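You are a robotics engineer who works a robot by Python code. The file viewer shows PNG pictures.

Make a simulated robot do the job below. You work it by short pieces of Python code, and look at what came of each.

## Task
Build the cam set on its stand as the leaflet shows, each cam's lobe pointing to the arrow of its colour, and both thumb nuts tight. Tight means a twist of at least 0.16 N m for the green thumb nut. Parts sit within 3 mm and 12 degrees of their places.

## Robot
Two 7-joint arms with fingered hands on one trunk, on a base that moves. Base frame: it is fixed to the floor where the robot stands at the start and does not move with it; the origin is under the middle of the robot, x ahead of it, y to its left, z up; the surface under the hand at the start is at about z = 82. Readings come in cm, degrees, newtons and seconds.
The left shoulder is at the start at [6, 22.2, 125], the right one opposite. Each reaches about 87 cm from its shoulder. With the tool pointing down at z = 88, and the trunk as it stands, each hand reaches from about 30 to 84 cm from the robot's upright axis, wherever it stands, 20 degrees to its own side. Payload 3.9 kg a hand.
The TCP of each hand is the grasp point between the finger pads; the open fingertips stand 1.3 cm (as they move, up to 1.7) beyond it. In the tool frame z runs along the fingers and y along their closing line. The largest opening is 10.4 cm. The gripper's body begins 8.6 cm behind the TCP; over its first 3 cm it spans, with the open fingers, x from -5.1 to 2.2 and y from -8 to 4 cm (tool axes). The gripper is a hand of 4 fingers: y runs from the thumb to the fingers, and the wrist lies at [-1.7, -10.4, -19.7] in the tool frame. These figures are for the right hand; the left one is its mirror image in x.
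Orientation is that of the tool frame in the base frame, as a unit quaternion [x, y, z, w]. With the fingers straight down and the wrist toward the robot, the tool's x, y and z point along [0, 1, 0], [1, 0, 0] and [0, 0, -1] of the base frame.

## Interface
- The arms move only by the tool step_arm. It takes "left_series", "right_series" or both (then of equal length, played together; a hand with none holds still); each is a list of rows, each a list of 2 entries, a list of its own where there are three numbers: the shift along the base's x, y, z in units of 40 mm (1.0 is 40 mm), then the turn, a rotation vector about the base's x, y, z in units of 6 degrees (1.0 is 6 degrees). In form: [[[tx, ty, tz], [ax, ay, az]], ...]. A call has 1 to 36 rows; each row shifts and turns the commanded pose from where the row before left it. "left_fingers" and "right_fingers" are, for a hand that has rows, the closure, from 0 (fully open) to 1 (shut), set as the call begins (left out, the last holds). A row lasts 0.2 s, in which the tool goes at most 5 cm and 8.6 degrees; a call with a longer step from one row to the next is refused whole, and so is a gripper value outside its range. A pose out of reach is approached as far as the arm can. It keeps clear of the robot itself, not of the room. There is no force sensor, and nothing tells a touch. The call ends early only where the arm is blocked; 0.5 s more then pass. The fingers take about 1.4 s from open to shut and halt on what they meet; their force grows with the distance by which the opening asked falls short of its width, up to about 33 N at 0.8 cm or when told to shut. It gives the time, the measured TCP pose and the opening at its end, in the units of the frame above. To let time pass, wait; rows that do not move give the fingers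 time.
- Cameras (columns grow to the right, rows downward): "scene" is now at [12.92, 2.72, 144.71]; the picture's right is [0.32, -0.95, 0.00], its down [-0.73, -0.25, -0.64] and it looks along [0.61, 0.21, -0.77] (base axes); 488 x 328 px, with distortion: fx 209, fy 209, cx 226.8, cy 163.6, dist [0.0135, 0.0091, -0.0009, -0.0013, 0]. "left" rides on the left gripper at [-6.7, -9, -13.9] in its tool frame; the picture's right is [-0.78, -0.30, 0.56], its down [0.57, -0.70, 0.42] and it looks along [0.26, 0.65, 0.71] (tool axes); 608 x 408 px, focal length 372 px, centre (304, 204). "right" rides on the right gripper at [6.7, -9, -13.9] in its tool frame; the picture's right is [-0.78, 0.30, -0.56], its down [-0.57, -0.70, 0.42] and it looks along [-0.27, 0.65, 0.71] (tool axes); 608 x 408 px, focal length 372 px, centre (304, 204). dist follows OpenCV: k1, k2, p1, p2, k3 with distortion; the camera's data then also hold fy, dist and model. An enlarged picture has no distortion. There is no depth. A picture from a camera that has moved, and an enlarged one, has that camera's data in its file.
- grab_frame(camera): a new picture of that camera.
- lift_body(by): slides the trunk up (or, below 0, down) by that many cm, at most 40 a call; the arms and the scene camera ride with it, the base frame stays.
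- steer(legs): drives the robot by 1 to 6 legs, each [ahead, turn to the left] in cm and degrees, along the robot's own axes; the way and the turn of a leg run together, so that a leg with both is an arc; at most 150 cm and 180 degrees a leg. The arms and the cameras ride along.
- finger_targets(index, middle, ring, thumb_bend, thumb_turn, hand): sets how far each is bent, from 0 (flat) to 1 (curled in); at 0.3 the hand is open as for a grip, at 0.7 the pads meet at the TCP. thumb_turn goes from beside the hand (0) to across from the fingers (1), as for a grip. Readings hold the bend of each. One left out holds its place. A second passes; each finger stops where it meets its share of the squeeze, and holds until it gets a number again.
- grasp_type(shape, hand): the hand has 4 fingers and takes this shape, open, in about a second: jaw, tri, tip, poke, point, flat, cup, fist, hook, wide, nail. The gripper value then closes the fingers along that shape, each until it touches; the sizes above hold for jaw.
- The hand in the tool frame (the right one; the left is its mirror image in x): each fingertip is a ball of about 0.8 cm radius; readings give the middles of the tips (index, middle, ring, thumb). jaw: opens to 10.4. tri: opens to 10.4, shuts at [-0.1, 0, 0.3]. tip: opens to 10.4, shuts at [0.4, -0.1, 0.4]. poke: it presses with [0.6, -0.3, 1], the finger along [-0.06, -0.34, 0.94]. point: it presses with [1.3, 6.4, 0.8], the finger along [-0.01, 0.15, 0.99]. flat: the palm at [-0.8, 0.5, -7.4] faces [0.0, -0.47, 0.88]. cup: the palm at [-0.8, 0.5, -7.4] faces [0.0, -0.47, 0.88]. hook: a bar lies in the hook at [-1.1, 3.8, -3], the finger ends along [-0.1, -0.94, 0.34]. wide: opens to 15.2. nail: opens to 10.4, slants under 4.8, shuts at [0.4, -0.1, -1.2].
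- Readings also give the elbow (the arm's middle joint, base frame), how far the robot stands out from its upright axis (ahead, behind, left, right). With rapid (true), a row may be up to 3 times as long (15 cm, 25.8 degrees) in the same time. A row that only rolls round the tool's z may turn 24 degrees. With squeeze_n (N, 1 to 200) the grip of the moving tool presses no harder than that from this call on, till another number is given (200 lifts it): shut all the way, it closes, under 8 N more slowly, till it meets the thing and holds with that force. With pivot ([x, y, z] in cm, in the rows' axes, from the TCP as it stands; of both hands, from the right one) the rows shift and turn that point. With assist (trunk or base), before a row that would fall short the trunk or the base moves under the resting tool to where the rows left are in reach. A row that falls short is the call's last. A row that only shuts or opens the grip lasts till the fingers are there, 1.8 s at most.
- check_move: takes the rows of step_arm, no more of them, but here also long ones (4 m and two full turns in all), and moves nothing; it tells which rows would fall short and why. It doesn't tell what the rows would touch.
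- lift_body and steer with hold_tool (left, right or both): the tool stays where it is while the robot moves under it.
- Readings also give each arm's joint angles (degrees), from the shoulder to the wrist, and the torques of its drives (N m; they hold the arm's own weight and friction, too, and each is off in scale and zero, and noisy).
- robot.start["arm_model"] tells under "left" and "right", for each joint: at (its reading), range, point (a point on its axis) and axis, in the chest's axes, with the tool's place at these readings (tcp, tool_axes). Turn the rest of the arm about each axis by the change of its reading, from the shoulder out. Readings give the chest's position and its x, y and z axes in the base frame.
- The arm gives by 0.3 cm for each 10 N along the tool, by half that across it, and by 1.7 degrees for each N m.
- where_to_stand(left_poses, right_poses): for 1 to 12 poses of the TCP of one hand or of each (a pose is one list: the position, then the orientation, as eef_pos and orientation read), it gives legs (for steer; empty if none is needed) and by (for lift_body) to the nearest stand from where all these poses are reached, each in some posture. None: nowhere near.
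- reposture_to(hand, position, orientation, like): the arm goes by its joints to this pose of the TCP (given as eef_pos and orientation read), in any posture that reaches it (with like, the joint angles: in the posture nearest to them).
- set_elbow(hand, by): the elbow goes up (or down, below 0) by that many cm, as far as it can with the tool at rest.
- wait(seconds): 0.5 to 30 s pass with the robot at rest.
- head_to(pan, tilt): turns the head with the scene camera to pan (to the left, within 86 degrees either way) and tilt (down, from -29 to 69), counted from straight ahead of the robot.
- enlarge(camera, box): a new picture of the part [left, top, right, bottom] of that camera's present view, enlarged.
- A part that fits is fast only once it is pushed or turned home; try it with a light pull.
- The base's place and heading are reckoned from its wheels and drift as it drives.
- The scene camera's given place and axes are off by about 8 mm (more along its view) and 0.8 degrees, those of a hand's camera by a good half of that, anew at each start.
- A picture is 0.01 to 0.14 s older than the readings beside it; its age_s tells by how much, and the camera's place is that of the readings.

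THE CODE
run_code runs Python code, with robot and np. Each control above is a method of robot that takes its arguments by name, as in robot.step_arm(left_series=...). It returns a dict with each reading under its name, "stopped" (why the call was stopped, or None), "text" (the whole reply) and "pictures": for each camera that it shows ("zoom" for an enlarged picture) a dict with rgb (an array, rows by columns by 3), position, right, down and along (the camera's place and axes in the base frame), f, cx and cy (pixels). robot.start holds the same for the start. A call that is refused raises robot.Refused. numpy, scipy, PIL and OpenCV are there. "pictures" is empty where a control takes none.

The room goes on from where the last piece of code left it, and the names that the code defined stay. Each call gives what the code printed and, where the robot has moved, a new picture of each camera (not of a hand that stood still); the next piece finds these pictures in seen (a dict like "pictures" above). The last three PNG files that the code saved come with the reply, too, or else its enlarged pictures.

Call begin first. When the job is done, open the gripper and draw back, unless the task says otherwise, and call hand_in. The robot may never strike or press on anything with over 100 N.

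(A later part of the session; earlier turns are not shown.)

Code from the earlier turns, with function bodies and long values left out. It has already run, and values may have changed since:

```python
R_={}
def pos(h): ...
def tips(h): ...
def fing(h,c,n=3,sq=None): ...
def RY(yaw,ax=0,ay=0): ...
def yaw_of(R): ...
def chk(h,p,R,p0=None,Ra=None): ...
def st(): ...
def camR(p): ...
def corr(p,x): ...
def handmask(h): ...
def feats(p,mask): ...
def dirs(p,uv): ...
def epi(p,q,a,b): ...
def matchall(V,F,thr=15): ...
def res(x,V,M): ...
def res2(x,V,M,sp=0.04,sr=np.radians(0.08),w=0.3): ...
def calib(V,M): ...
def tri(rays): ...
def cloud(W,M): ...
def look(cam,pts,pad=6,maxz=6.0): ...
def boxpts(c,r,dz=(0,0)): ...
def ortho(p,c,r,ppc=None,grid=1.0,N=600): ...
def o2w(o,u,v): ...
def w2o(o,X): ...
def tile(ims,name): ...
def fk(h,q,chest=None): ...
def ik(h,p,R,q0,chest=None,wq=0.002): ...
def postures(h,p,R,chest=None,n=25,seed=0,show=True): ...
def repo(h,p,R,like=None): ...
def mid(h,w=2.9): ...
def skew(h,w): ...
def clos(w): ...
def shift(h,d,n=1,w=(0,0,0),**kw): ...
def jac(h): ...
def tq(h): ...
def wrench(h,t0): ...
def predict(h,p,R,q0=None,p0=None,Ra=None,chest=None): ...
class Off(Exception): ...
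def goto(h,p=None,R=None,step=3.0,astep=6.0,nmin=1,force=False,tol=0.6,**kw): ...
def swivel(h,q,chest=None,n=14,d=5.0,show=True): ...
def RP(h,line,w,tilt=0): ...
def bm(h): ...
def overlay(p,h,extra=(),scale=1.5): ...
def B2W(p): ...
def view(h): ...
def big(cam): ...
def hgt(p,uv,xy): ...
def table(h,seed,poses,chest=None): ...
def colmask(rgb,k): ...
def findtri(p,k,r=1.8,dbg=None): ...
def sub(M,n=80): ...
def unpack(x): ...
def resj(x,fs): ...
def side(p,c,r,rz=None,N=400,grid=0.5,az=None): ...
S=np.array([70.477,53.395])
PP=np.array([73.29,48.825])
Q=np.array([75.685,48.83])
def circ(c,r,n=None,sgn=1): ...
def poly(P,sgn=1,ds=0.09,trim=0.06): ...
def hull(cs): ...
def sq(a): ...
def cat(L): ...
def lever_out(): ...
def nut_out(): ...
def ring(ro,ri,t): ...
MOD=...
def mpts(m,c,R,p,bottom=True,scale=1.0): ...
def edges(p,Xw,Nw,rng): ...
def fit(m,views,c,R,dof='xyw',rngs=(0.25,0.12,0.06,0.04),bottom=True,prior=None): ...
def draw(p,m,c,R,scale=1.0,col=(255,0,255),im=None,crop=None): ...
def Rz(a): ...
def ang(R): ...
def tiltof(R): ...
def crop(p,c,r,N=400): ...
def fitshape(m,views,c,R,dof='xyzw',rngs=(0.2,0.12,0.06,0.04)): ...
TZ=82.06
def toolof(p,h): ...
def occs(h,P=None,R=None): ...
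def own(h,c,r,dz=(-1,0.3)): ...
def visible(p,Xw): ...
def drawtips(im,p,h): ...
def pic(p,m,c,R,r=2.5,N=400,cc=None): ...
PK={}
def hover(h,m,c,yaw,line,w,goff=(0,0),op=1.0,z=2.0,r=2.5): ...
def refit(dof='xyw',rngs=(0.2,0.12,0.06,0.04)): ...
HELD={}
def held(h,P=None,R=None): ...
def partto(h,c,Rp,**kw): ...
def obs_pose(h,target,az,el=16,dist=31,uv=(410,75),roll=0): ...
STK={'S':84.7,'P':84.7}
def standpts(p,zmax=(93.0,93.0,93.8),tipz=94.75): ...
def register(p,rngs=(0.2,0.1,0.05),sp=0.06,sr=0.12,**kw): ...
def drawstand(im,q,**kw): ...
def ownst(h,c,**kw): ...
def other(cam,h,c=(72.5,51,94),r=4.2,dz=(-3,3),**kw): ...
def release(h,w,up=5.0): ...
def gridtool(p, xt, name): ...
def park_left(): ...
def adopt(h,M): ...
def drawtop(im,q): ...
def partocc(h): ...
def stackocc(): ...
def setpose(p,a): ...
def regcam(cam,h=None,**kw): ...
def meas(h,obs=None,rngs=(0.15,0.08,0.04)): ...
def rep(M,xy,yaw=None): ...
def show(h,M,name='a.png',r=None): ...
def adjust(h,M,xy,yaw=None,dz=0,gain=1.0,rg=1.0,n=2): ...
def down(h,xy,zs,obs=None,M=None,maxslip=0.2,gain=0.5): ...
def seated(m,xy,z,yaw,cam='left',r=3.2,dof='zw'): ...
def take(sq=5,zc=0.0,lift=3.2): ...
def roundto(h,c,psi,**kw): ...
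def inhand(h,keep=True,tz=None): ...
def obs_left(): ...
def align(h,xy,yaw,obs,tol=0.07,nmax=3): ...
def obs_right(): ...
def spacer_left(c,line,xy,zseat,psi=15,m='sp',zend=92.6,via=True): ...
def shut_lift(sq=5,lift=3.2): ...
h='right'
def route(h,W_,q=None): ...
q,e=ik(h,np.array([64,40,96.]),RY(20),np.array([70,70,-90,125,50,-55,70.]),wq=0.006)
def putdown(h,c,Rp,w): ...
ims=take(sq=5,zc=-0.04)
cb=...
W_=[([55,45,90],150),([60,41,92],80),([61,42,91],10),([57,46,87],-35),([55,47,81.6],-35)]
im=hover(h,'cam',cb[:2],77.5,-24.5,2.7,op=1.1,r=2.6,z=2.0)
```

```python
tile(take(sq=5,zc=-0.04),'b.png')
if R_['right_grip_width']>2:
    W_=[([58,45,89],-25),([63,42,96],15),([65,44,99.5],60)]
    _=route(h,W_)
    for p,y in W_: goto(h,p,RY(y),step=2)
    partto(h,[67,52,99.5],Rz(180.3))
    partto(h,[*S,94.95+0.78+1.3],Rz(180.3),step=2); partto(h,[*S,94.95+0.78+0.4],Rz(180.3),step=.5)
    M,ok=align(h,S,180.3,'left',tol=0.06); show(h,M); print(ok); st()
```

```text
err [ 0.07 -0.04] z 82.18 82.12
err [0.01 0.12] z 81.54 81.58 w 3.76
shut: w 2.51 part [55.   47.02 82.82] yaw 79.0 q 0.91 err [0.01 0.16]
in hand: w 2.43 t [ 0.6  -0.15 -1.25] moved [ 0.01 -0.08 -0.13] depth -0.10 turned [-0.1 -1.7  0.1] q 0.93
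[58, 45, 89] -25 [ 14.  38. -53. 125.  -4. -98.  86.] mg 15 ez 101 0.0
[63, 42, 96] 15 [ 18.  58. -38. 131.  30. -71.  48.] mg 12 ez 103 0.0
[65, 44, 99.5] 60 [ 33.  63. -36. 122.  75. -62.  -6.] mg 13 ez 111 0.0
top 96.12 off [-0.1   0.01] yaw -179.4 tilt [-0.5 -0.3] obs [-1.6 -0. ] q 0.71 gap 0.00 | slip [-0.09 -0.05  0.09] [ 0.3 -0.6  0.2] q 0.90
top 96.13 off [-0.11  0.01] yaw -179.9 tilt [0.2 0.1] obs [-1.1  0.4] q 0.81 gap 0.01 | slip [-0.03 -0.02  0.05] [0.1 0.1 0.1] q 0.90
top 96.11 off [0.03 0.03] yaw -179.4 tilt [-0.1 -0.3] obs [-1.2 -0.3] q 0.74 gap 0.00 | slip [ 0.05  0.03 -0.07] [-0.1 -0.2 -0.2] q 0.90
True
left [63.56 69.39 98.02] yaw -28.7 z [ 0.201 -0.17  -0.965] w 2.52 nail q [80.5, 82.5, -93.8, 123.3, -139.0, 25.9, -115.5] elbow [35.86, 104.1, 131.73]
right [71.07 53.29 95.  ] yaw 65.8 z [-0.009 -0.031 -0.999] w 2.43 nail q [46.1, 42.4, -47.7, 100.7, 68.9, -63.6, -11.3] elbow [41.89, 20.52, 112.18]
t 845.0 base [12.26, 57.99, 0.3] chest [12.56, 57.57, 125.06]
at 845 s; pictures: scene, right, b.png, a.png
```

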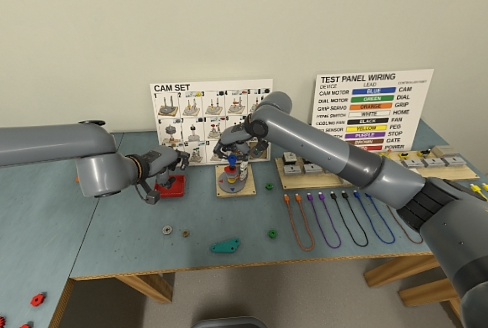

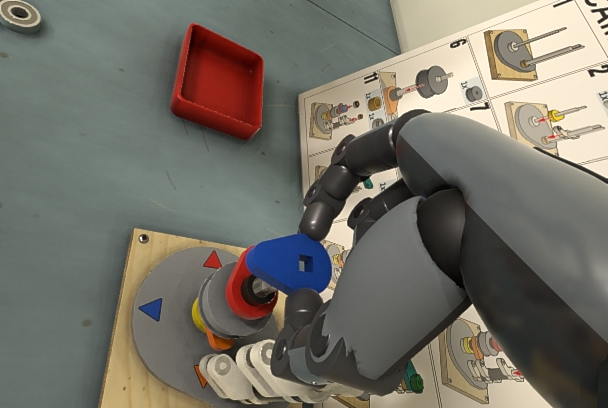

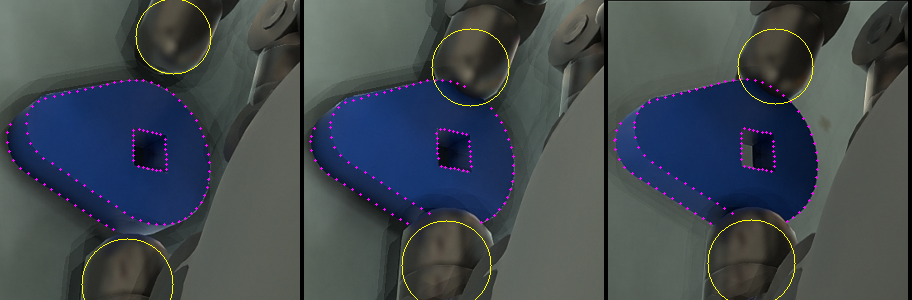

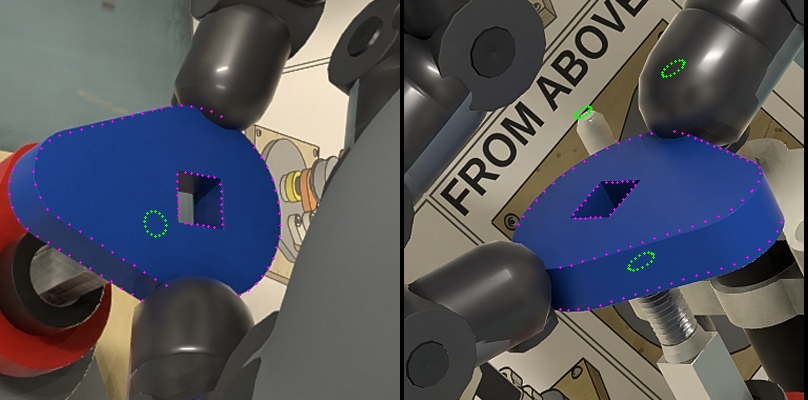

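```python
import inspect
st()
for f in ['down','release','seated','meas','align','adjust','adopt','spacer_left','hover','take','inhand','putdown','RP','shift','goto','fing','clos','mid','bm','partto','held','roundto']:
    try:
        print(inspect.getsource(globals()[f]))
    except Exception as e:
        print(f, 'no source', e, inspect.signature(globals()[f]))
print(h, M if 'M' in globals() else None, STK)
```

```text
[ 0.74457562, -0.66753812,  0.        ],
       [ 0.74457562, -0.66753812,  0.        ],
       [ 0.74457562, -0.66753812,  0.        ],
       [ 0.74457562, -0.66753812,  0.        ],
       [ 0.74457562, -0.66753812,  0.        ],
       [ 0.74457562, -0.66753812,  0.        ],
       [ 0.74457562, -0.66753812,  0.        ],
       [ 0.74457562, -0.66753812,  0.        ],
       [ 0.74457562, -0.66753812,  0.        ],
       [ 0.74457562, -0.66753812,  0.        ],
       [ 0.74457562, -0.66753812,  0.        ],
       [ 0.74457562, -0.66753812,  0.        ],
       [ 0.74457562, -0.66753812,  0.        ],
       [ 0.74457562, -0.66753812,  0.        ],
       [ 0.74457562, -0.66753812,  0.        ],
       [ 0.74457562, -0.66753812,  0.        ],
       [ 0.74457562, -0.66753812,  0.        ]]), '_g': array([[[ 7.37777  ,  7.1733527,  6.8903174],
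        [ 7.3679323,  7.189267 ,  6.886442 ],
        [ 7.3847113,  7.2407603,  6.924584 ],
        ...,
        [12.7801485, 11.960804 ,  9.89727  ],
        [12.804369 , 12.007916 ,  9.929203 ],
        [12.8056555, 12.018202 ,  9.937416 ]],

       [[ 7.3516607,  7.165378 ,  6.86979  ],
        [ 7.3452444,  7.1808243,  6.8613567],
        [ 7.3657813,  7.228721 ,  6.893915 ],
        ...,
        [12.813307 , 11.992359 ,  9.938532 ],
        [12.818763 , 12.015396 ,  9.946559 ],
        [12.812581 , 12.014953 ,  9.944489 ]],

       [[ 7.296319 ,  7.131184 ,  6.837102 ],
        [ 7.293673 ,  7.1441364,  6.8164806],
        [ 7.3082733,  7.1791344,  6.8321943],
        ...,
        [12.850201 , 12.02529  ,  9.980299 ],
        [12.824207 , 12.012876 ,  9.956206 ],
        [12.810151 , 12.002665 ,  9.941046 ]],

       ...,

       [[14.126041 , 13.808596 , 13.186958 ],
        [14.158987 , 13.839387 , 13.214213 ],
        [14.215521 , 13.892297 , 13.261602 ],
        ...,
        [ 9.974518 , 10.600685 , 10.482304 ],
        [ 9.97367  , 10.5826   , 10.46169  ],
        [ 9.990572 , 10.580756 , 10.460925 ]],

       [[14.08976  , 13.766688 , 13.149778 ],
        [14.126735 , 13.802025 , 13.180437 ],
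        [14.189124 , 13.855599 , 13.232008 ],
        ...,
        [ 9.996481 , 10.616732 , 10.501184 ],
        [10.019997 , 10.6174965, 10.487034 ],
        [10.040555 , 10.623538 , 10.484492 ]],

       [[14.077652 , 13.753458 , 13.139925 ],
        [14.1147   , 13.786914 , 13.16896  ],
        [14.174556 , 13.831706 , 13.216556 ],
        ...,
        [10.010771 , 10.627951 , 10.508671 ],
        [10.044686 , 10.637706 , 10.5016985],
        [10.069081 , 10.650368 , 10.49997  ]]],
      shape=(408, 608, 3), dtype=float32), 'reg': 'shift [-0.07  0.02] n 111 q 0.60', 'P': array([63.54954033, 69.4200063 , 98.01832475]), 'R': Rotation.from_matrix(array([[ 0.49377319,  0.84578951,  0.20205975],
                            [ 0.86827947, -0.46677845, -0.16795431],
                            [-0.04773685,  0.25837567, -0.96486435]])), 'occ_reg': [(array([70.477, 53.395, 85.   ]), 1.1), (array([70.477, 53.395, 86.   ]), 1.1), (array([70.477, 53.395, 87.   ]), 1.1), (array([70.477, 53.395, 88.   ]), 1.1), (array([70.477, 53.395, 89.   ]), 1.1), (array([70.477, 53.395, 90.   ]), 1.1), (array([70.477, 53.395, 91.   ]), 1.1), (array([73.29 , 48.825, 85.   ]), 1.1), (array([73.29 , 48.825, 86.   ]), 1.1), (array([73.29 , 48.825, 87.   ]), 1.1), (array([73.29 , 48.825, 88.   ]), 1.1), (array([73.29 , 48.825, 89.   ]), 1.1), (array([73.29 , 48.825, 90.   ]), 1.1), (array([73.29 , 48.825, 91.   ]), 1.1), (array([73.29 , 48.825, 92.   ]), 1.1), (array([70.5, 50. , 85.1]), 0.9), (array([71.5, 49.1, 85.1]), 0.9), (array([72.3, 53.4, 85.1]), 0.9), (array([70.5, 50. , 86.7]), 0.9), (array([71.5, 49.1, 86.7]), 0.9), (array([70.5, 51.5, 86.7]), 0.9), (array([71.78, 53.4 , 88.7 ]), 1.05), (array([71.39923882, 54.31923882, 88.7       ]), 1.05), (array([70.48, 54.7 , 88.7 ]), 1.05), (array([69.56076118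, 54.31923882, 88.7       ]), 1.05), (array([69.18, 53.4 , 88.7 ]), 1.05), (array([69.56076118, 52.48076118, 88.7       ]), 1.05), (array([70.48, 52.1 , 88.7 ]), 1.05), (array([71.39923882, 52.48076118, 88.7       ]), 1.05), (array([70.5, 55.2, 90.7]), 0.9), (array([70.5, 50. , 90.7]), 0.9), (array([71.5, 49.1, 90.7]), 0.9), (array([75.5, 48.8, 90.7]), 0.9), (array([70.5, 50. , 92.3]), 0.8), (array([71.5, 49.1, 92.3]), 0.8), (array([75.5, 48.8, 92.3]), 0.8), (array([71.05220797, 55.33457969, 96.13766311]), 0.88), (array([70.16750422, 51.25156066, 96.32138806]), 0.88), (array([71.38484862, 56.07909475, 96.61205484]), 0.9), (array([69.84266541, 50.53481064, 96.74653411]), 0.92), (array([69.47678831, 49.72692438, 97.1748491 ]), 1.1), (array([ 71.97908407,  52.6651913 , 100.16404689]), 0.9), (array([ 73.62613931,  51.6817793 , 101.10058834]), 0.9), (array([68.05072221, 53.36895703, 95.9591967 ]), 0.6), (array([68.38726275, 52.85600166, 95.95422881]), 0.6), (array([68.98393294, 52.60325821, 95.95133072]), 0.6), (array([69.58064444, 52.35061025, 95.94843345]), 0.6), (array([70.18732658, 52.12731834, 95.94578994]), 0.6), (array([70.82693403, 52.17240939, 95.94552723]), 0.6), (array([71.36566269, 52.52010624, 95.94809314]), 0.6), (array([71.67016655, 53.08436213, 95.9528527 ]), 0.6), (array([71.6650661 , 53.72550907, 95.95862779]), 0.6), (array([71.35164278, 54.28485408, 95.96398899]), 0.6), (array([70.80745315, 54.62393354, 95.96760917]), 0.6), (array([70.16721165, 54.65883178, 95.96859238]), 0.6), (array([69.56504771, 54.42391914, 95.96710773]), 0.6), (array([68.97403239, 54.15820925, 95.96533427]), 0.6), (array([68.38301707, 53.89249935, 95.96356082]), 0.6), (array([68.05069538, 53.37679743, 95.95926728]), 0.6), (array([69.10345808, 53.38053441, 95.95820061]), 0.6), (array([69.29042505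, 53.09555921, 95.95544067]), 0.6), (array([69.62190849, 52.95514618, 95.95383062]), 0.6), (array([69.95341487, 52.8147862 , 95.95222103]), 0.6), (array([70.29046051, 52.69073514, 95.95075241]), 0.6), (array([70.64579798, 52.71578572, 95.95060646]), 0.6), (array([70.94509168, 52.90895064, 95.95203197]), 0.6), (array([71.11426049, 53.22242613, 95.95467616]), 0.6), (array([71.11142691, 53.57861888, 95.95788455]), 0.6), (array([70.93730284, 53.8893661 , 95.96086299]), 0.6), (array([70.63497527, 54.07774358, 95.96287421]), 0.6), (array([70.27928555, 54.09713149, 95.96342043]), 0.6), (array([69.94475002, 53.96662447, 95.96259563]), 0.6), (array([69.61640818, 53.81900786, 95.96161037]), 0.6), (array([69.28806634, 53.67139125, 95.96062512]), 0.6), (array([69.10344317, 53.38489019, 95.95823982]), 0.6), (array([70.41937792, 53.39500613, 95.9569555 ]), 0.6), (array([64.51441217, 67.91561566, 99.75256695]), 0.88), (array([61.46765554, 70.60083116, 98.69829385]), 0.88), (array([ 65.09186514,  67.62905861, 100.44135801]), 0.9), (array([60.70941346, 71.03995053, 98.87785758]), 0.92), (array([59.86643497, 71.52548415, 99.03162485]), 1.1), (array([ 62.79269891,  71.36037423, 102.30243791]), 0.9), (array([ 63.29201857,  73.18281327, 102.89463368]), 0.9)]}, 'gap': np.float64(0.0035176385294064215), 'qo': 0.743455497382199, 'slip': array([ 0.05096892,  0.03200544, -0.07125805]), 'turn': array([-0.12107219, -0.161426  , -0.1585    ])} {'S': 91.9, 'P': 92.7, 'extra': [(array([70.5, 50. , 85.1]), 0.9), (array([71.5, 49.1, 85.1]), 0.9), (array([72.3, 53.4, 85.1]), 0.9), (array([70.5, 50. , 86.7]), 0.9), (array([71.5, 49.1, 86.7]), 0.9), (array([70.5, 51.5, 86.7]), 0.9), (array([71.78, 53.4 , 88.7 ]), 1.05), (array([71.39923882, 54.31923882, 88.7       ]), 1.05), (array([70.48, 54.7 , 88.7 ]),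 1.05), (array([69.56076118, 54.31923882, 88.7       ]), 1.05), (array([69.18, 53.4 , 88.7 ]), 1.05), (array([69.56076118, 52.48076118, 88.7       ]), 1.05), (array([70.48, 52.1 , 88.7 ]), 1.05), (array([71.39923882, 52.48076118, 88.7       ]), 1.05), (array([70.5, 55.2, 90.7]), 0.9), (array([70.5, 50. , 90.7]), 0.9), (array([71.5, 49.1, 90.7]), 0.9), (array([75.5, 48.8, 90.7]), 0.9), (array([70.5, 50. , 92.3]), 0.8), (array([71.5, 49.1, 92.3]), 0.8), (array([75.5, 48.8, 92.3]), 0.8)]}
at 845 s; pictures: none, as the robot has not moved
```

```python
import inspect
h='right'
M=down(h,S,[95.85,95.4,94.9,94.45,94.05,93.7,93.4],obs='left',M=M,gain=0.4,maxslip=0.25)
show(h,M); print(pos(h))
```

```text
top 95.79 off [0.11 0.04] yaw -179.1 tilt [0.3 2.2] obs [-0.7  2.2] q 0.75 gap 0.08 | slip [0.02 0.02 0.04] [-2.5  0.3  0.4] q 0.91
top 95.44 off [-0.07  0.04] yaw -178.7 tilt [-0.   2.3] obs [-1.5  2.9] q 0.71 gap 0.01 | slip [ 0.06  0.04 -0.05] [-2.7  0.1  0.8] q 0.92
top 94.92 off [0.04 0.03] yaw -178.9 tilt [0.7 2.3] obs [-0.8  2.7] q 0.83 gap 0.02 | slip [ 0.03  0.02 -0.04] [-2.7  0.7  0.7] q 0.92
top 94.46 off [-0.03 -0.01] yaw -178.6 tilt [1.  2.4] obs [-0.7  2.8] q 0.84 gap 0.03 | slip [ 0.04  0.03 -0.07] [-2.8  1.   1. ] q 0.86
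top 94.07 off [0.03 0.02] yaw -178.6 tilt [1.9 1.7] obs [0.2 2.1] q 0.81 gap 0.02 | slip [ 0.04  0.05 -0.06] [-2.   1.9  1. ] q 0.86
top 93.71 off [0.01 0.02] yaw -178.4 tilt [0.6 1.2] obs [-1.1  1.8] q 0.68 gap 0.05 | slip [ 0.07  0.07 -0.11] [-1.6  0.7  1.1] q 0.85
top 93.35 off [-0.03 -0.01] yaw -179.2 tilt [0.5 1.9] obs [-0.3  1.9] q 0.83 gap 0.04 | slip [-0.07 -0.02  0.13] [-2.1  0.7  0.2] q 0.81
[71.07 53.19 92.12]
at 850 s; pictures: scene, right, a.png
```

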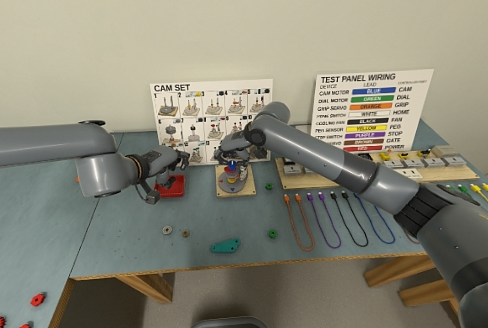

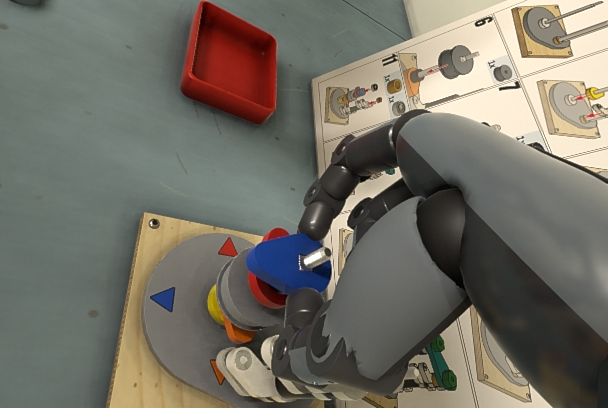

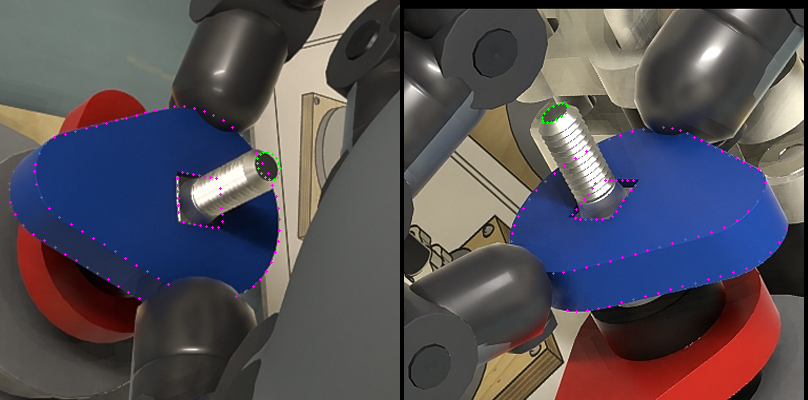

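```python
release(h,3.2)
STK['S']=92.7
ims=seated('cam',S,92.7,180.3); tile(ims,'c.png'); print(pos(h))
```

```text
cam top z 92.61 (expected 92.70) yaw 179.0 q 0.60
[70.98 53.26 97.29]
at 853 s; pictures: scene, right, c.png
```

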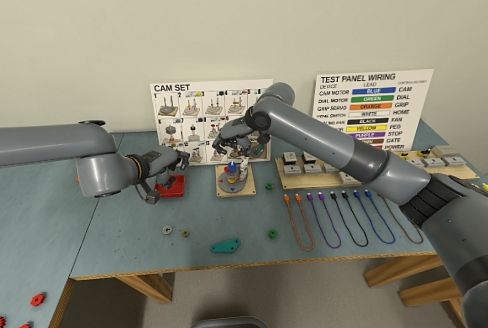

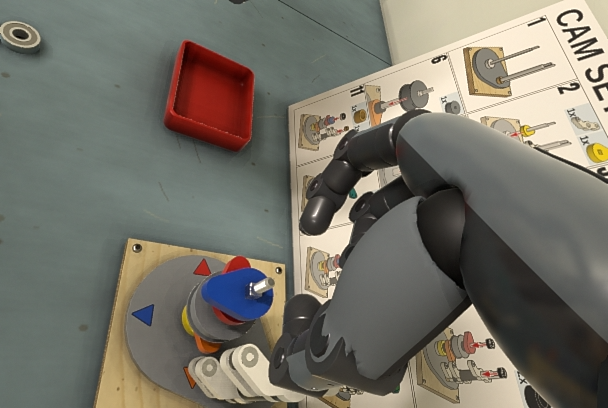

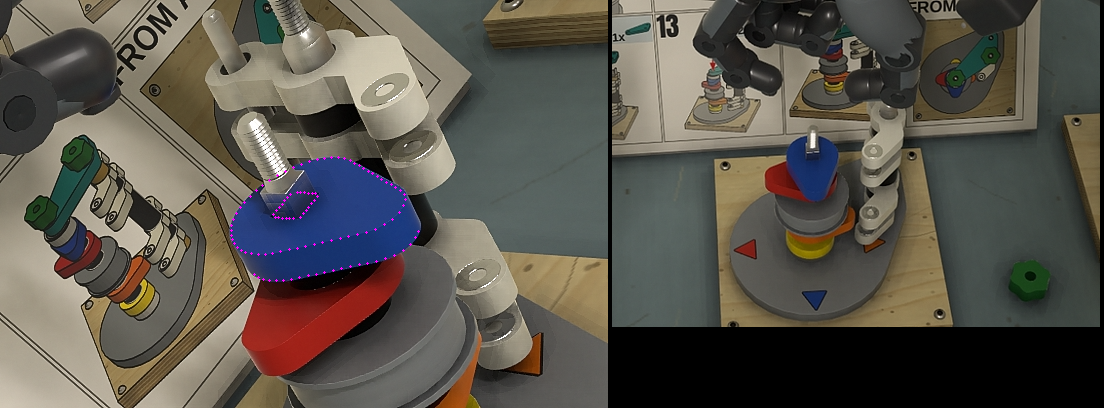

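```python
goto('right',[70,44,103],RY(70)); obs_right()
goto('left',[63,70,102],RY(0))
print(route('left',[([62,66,101],25),([57,72,95],45),([54.15,74.45,84],30),([54.15,74.45,84],60)]))
st()
```

```text
[62, 66, 101] 25 [  89.   57.  -86.  116. -121.   85.  -74.] mg 23 ez 132 0.0
[57, 72, 95] 45 [  82.   59.  -91.  121. -125.   93.  -52.] mg 22 ez 129 0.0
[54.15, 74.45, 84] 30 [  73.   59. -103.  122. -146.   79.  -54.] mg 18 ez 125 0.0
[54.15, 74.45, 84] 60 [  68.   51.  -95.  112. -133.   94.  -36.] mg 20 ez 121 0.0
[  68.14407577   51.32987184  -94.61110908  112.40107447 -133.35343505
   94.28396167  -35.96002522]
left [ 62.94  69.96 102.01] yaw -0.2 z [ 0.003 -0.    -1.   ] w 2.52 nail q [88.3, 74.2, -88.0, 121.3, -120.4, 62.3, -102.9] elbow [40.0, 101.03, 133.2]
right [74.26 32.88 95.35] yaw 63.6 z [ 0.11   0.379 -0.919] w 3.12 nail q [27.6, 53.2, -18.4, 83.6, 108.8, -63.4, -58.6] elbow [34.22, 14.17, 111.22]
t 860.5 base [12.26, 57.99, 0.3] chest [12.6, 57.61, 125.31]
at 861 s; pictures: scene, right, left
```

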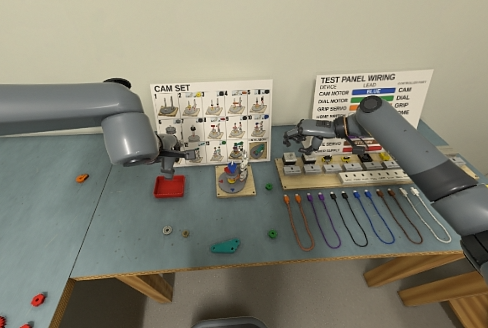

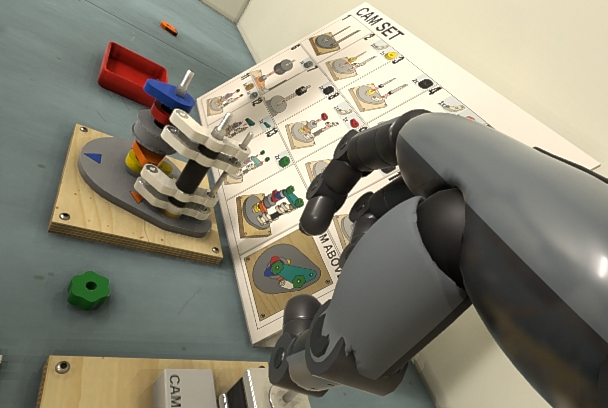

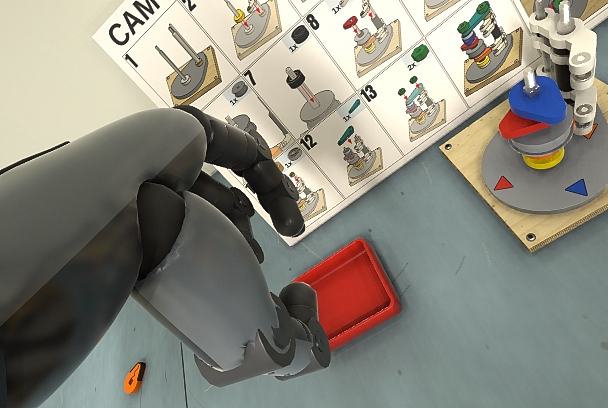

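```python
h='left'
goto(h,[62,68,101],RY(25)); goto(h,[57,72.5,95],RY(40))
im=hover(h,'bear',(54.15,74.45),0,25,2.56,op=1.3,r=2.2,z=2.2)
p=PK['p']
c,R,m=fitshape('bear',[p],PK['c'],Rz(0),dof='xy')
p2=own(h,[52.7,68.85,82.8],2.0)
tile([im,pic(p,m,c,R,2.4),pic(p2,'bush',np.array([52.7,68.85,82.8]),Rz(0),2.2)],'a.png')
```

```text
part [54.1  74.62 82.76] yaw 0.0 q 0.85 n 154 err [ 0.13 -0.01] open 3.8
c [54.093 74.625 82.76 ] yaw 0.0 t 0.751 dOut 0.005 dHole -0.006 bottom 82.009 q 0.88
at 867 s; pictures: scene, left, a.png
```

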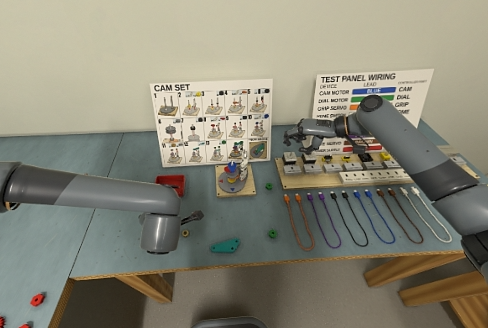

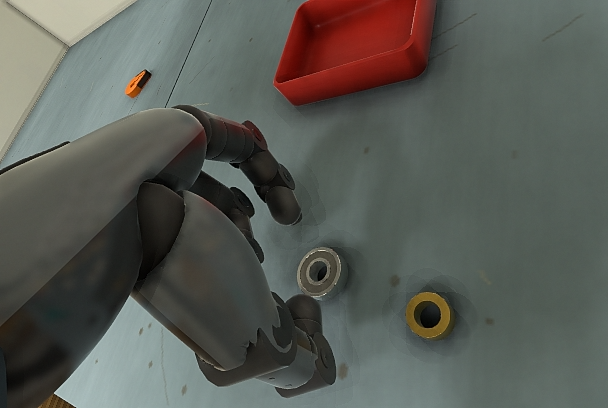

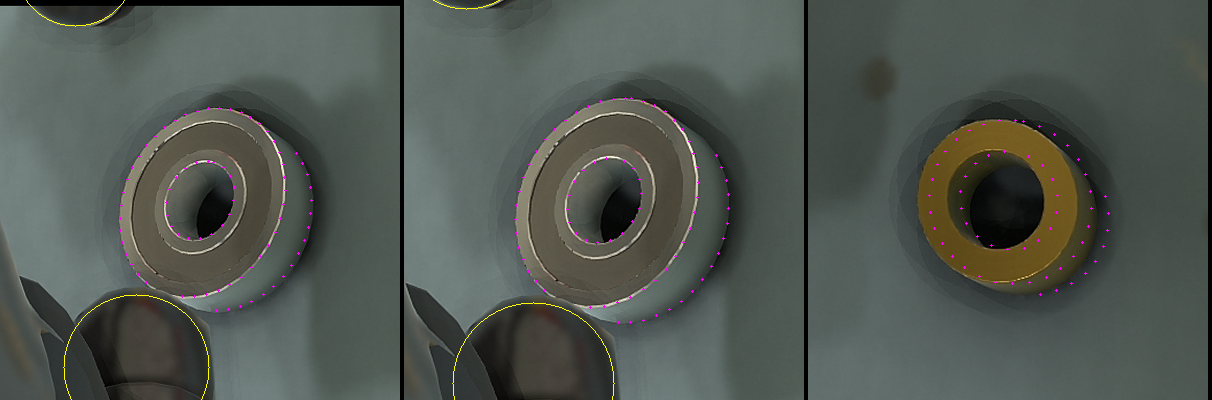

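```python
MOD['bear']=ring(1.28,.525,.78); MOD['bush']=ring(.88,.53,.78)
cb,Rb,q,n=fit('bush',[p2],[52.7,68.85,TZ+.78],Rz(0),'xy',rngs=(0.4,0.25,0.12,0.06,0.04)); print(cb,q)
cb,Rb,mb=fitshape('bush',[p2],cb,Rz(0),dof='xy'); CB=cb.copy()
im=hover(h,'bear',PK['c'][:2],0,25,2.56,op=1.3,r=2.2,z=2.2)
tile([im]+take(sq=4,zc=-0.04),'b.png'); print(R_['left_grip_width'])
```

```text
[52.68466003 68.98175811 82.84      ] 0.9826086956521739
c [52.685 68.981 82.84 ] yaw 0.0 t 0.762 dOut -0.000 dHole 0.002 bottom 82.078 q 0.98
part [54.1  74.55 82.84] yaw 0.0 q 0.94 n 157 err [0.31 0.08] open 3.8
err [ 0.03 -0.09] z 82.37 82.24
err [-0.17 -0.17] z 81.54 81.54 w 3.84
shut: w 2.01 part [54.19 74.64 82.84] yaw 0.0 q 1.00 err [-0.06 -0.09]
in hand: w 1.98 t [-0.5  -0.17 -1.32] moved [ 0.03  0.08 -0.13] depth 0.07 turned [-1.2 -0.9 -0. ] q 0.78
1.98
at 873 s; pictures: scene, left, b.png
```

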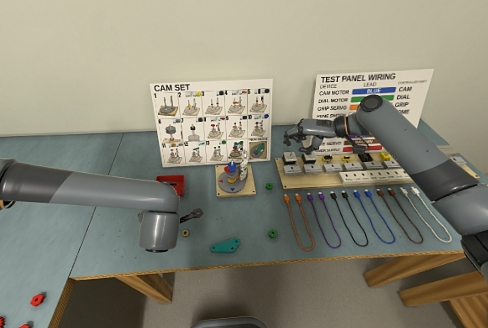

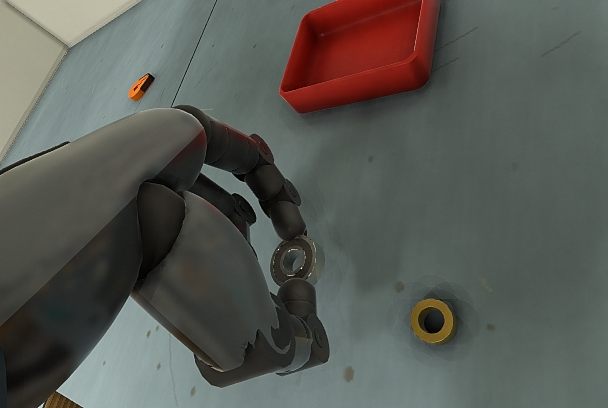

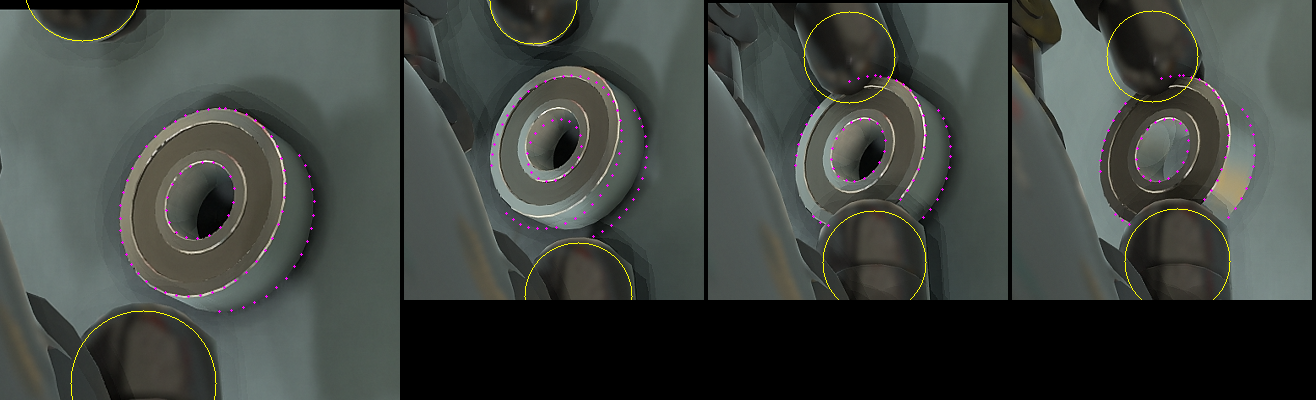

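```python
psi=15
goto(h,pos(h)+[3,-2,12.5],step=2.5)
roundto(h,[63,66,100],psi); roundto(h,[*S,94.95+0.78+1.5],psi,step=2.5); roundto(h,[*S,94.95+0.78+0.45],psi,step=.5)
M,ok=align(h,S,None,'right',tol=0.1); show(h,M); print(ok,R_['left_grip_width'])
```

```text
top 96.27 off [-0.17 -0.02] yaw -21.2 tilt [-0.8  0.2] obs [-0.6  0.3] q 0.87 gap 0.05 | slip [-0.02 -0.01  0.06] [-0.1 -1.  -0. ] q 0.82
top 96.24 off [0.03 0.12] yaw -21.2 tilt [-0.5 -0.1] obs [-0.   0.4] q 0.87 gap 0.03 | slip [ 0.02  0.07 -0.12] [-0.  -0.1  0. ] q 0.77
top 96.29 off [0.01 0.07] yaw -21.2 tilt [-0.5 -0.2] obs [-0.1  0.3] q 0.90 gap 0.02 | slip [-0.01 -0.02  0.03] [ 0.1 -0.1 -0. ] q 0.82
True 2.0
at 880 s; pictures: scene, left, a.png
```

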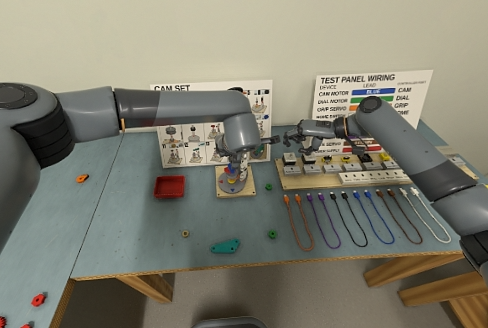

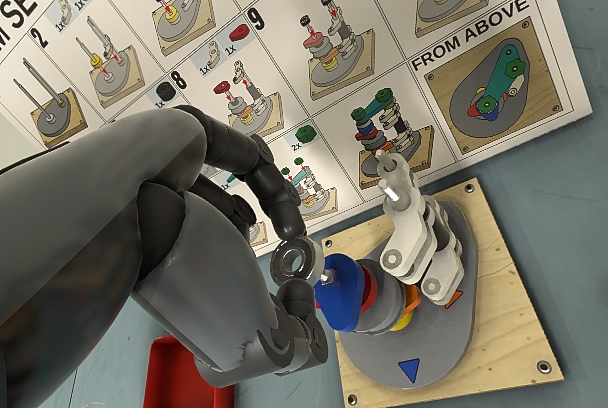

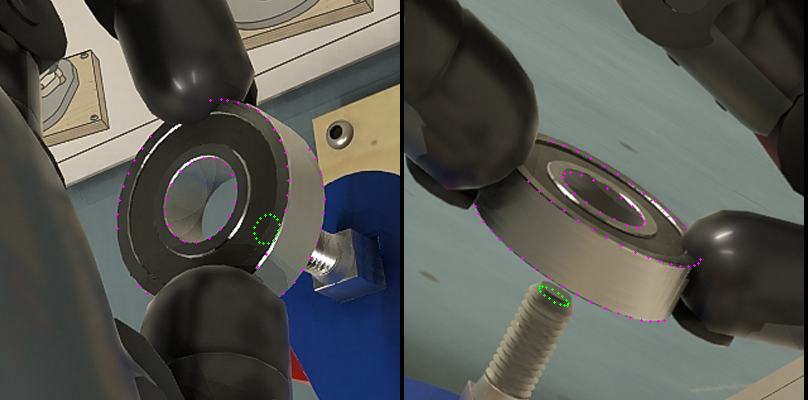

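```python
M=down(h,S,[95.75,95.2,94.6,94.15,93.8],obs='right',M=M,gain=0.4,maxslip=0.2)
show(h,M); print(pos(h))
```

```text
top 95.70 off [-0.05 -0.11] yaw -21.2 tilt [-0.6 -0. ] obs [-0.2  0.4] q 0.88 gap 0.05 | slip [ 0.   -0.03  0.06] [ 0. -0.  0.] q 0.83
top 95.18 off [ 0.03 -0.02] yaw -21.2 tilt [-0.4  0.1] obs [-0.4  0.4] q 0.89 gap 0.01 | slip [-0.01 -0.01  0.02] [-0.2  0.1  0. ] q 0.81
top 94.62 off [-0.08 -0.09] yaw -21.2 tilt [-0.   0.1] obs [0.  0.6] q 0.88 gap 0.05 | slip [ 0.03 -0.01  0.03] [-0.1  0.5  0. ] q 0.87
top 94.21 off [-0.01  0.03] yaw -21.2 tilt [-0.2 -0. ] obs [ 0.6 -0.7] q 0.88 gap 0.02 | slip [ 0.  0. -0.] [-0.1  0.4 -0. ] q 0.86
top 93.83 off [0.11 0.07] yaw -21.2 tilt [-0.3  0.1] obs [-1.2  0.2] q 0.86 gap 0.03 | slip [ 0.06  0.08 -0.11] [-0.2  0.2 -0. ] q 0.86
[70.5  53.86 92.66]
at 884 s; pictures: scene, left, a.png
```

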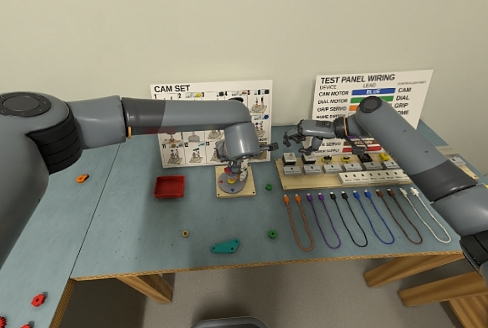

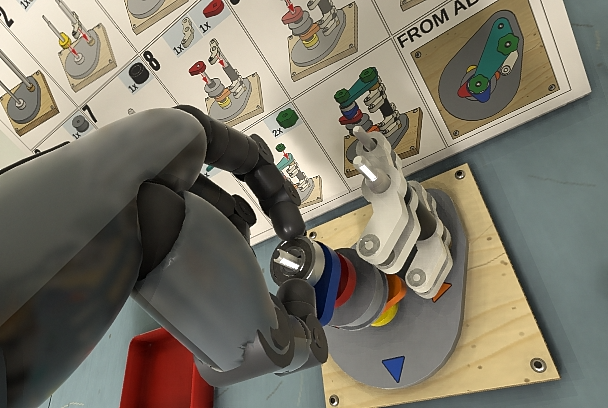

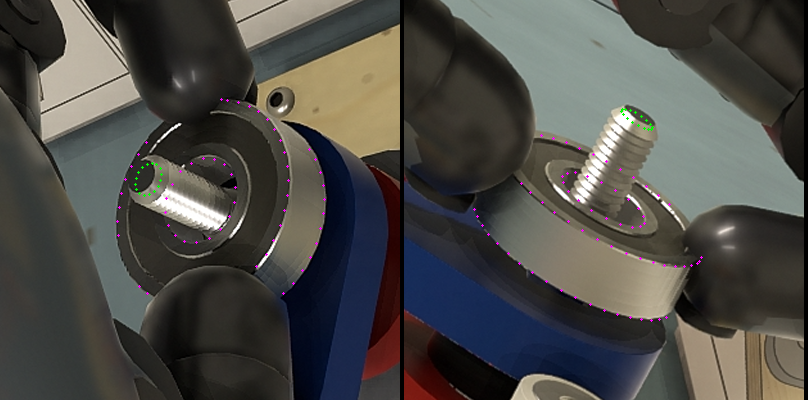

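```python
release(h,3.2); STK['S']=93.5
tile(seated('bear',S,93.5,0,cam='right'),'c.png')
```

```text
bear top z 93.37 (expected 93.50) yaw 0.0 q 0.66
at 887 s; pictures: scene, left, c.png
```

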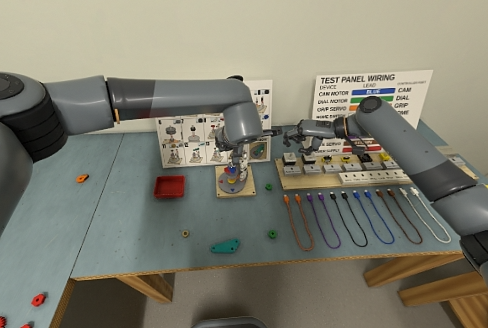

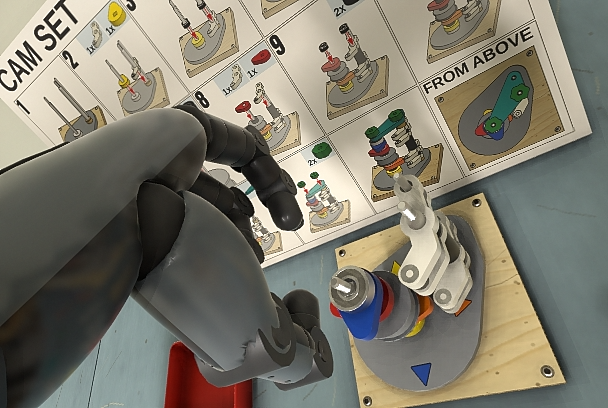

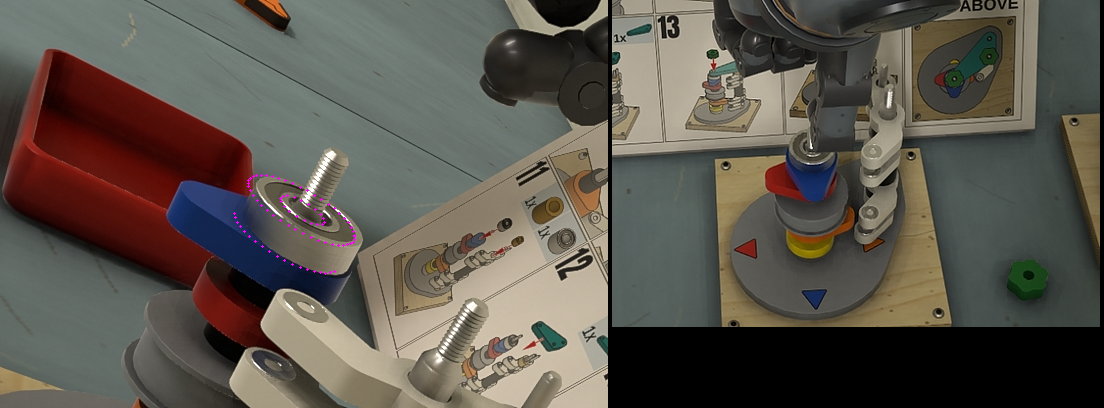

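```python
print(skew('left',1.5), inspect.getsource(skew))
route('left',[([62,66,101],25),([55.7,67,95],40),([52.7,69,83],25)]); route('left',[([63,66,100],38),([*PP,96],38),([*PP,92.6],38)])
goto(h,pos(h)+[0,0,2]); goto(h,[62,66,101],RY(25)); goto(h,[CB[0]+3,CB[1]-2,95],RY(40))
im=hover(h,'bush',CB[:2],0,25,1.76,op=1.3,r=1.8,z=2.2)
assert np.linalg.norm(PK['e'][:2])<0.6
tile([im]+take(sq=4,zc=-0.04),'b.png'); print(R_['left_grip_width'])
```

```text
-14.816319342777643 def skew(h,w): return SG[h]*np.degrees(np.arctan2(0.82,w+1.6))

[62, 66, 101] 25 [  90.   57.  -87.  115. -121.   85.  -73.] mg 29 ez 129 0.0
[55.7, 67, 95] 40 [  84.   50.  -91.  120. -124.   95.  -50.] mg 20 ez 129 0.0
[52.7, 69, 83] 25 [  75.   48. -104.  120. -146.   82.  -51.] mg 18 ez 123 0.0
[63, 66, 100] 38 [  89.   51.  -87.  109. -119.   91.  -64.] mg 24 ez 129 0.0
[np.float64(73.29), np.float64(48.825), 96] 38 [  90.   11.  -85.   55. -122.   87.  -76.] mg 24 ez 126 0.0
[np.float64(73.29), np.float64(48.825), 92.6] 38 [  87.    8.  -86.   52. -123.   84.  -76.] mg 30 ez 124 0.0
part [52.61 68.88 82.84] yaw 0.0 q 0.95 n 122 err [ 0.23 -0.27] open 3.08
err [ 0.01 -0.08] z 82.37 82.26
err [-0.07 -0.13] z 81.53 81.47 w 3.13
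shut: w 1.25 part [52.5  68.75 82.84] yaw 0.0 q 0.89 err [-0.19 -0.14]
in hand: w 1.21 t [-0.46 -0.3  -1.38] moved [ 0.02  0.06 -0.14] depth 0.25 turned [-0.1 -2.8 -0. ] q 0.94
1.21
at 898 s; pictures: scene, left, b.png
```

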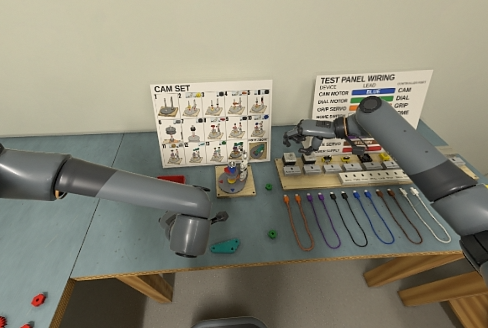

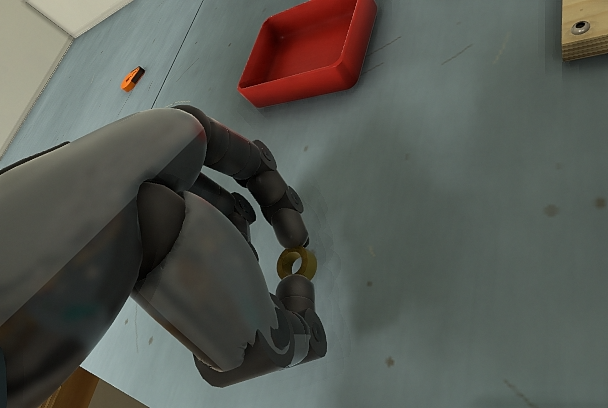

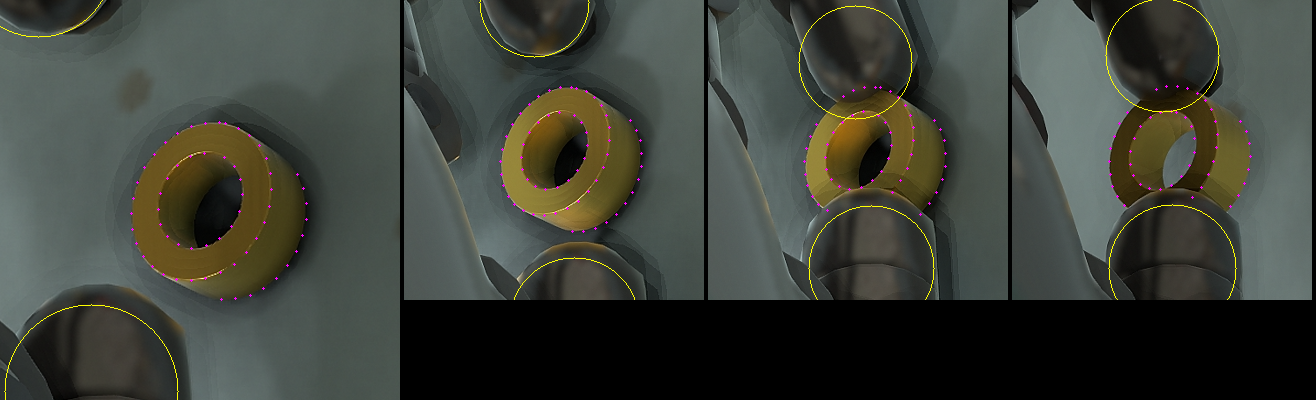

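```python
goto(h,pos(h)+[3,-2,12.5],step=2.5)
T=np.array(tips(h)); print(T.round(2))
for psi in (30,40,50,60):
    R=RY(psi); P=np.r_[PP,93.85]-R.apply(HELD[h]['t']); W=P+R.apply(T)
    print(psi,W.round(2).tolist(),'d rod',np.linalg.norm(W[:,:2]-Q[:2],axis=1).round(2),'d shaft',np.linalg.norm(W[:,:2]-S,axis=1).round(2))
    route(h,[([63,66,100],psi),(P+[0,0,3],psi),(P,psi)])
```

```text
[[-0.79  1.21 -1.03]
 [ 1.13 -0.29 -5.15]
 [ 3.03 -0.57 -5.98]
 [-0.11 -1.74 -1.26]]
30 [[74.74, 49.23, 93.64], [72.48, 50.14, 97.76], [71.28, 51.65, 98.59], [71.84, 48.34, 93.87]] d rod [1.03 3.47 5.23 3.87] d shaft [5.96 3.82 1.92 5.23]
[63, 66, 100] 30 [  89.   54.  -88.  112. -121.   86.  -70.] mg 23 ez 131 0.0
[73.29265069 49.30954498 95.61234023] 30 [  89.   15.  -86.   62. -123.   82.  -80.] mg 28 ez 126 0.0
[73.29265069 49.30954498 92.61234023] 30 [  87.   13.  -87.   59. -124.   80.  -80.] mg 34 ez 124 0.0
40 [[74.64, 49.48, 93.64], [72.26, 49.98, 97.76], [70.82, 51.26, 98.59], [71.95, 48.1, 93.87]] d rod [1.23 3.61 5.43 3.81] d shaft [5.72 3.85 2.17 5.5 ]
[63, 66, 100] 40 [  89.   51.  -87.  108. -119.   93.  -62.] mg 21 ez 131 0.0
[73.20847007 49.30264394 95.61234023] 40 [  89.   11.  -85.   55. -122.   87.  -74.] mg 22 ez 125 0.0
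[73.20847007 49.30264394 92.61234023] 40 [  87.    8.  -86.   53. -123.   85.  -74.] mg 29 ez 124 0.0
50 [[74.51, 49.7, 93.64], [72.07, 49.79, 97.76], [70.44, 50.79, 98.59], [72.09, 47.88, 93.87]] d rod [1.46 3.73 5.6  3.72] d shaft [5.47 3.95 2.6  5.75]
[63, 66, 100] 50 [  89.   47.  -86.  104. -116.   98.  -55.] mg 17 ez 130 0.0
[73.12676669 49.28122993 95.61234023] 50 [  89.    6.  -84.   48. -120.   92.  -69.] mg 17 ez 125 0.0
[73.12676669 49.28122993 92.61234023] 50 [  87.    4.  -86.   45. -121.   89.  -69.] mg 24 ez 123 0.0
60 [[74.34, 49.9, 93.64], [71.93, 49.56, 97.76], [70.14, 50.27, 98.59], [72.28, 47.68, 93.87]] d rod [1.72 3.83 5.73 3.6 ] d shaft [5.21 4.1  3.15 5.99]
[63, 66, 100] 60 [  88.   44.  -85.  100. -113.  103.  -48.] mg 12 ez 130 0.0
[73.05002308 49.2459536  95.61234023] 60 [  90.    1.  -84.   38. -118.   95.  -65.] mg 13 ez 124 0.01
[73.05002308 49.2459536  92.61234023] 60 [  87.   -2.  -85.   34. -120.   93.  -65.] mg 21 ez 123 0.0
at 900 s; pictures: scene, left
```

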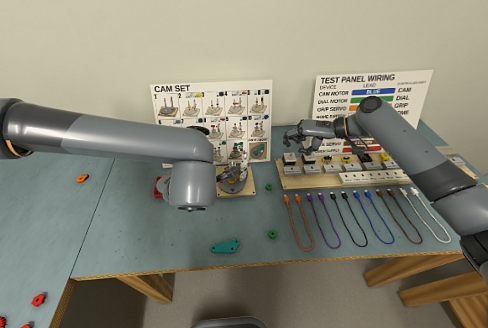

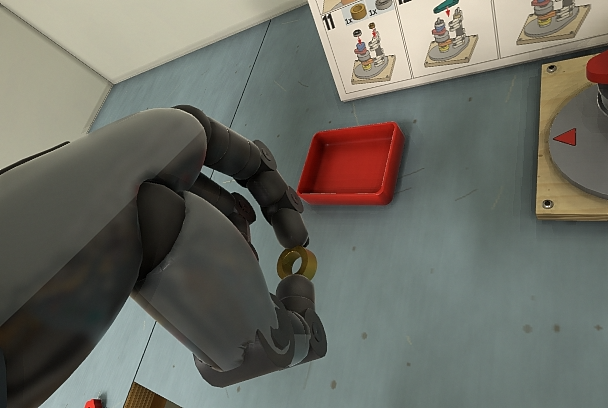

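```python
psi=52
roundto(h,[63,64,100],40); roundto(h,[*PP,94.95+0.78+2.0],psi,step=2.5); roundto(h,[*PP,94.95+0.78+0.45],psi,step=.5)
M,ok=align(h,PP,None,'right',tol=0.1); show(h,M); print(ok,R_['left_grip_width'])
```

```text
top 96.27 off [-0.02 -0.17] yaw 13.6 tilt [0.7 1.6] obs [2.4 1.1] q 0.93 gap 0.11 | slip [-0.02  0.01  0.  ] [-1.4  0.8 -0. ] q 0.88
top 96.21 off [-0.06 -0.04] yaw 13.6 tilt [-0.3  0.3] obs [0.5 0.3] q 0.94 gap 0.10 | slip [ 0.01 -0.03  0.01] [0.2 0.  0. ] q 0.89
True 1.19
at 906 s; pictures: scene, left, a.png
```

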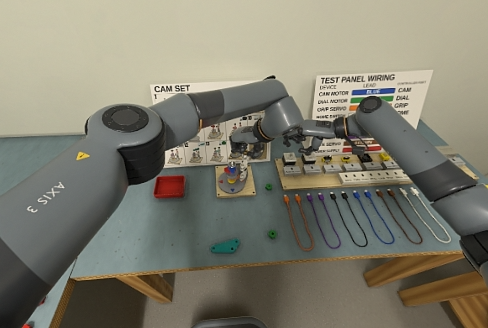

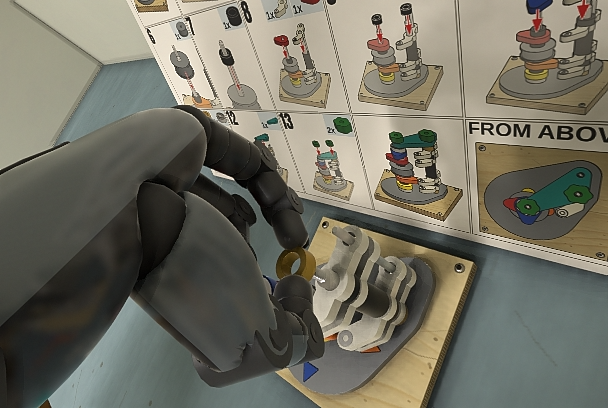

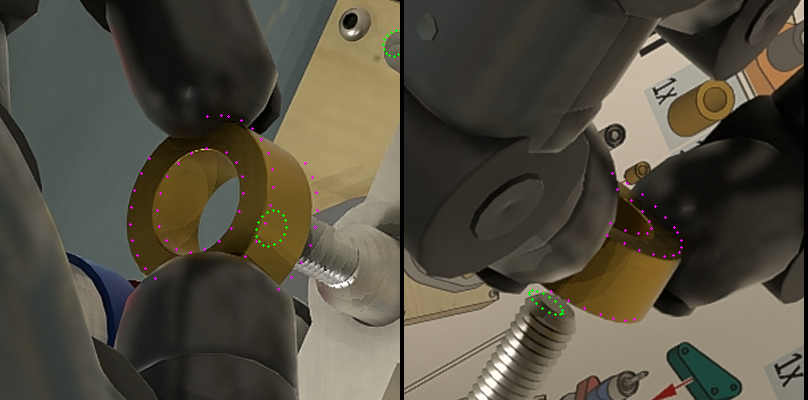

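```python
M=down(h,PP,[95.7,95.2,94.7,94.25],obs='right',M=M,gain=0.4,maxslip=0.2)
show(h,M); print(pos(h))
```

```text
top 95.94 off [-0.11 -0.29] yaw 13.5 tilt [-0.4  0.3] obs [-0.2  1.6] q 0.78 gap 0.14 | slip [-0.07 -0.19  0.29] [-0.  -0.1 -0. ] q 0.88
SLIP: stop [ 7.5 -9.  -1.5]
[73.14 49.19 94.44]
at 907 s; pictures: scene, left, a.png
```

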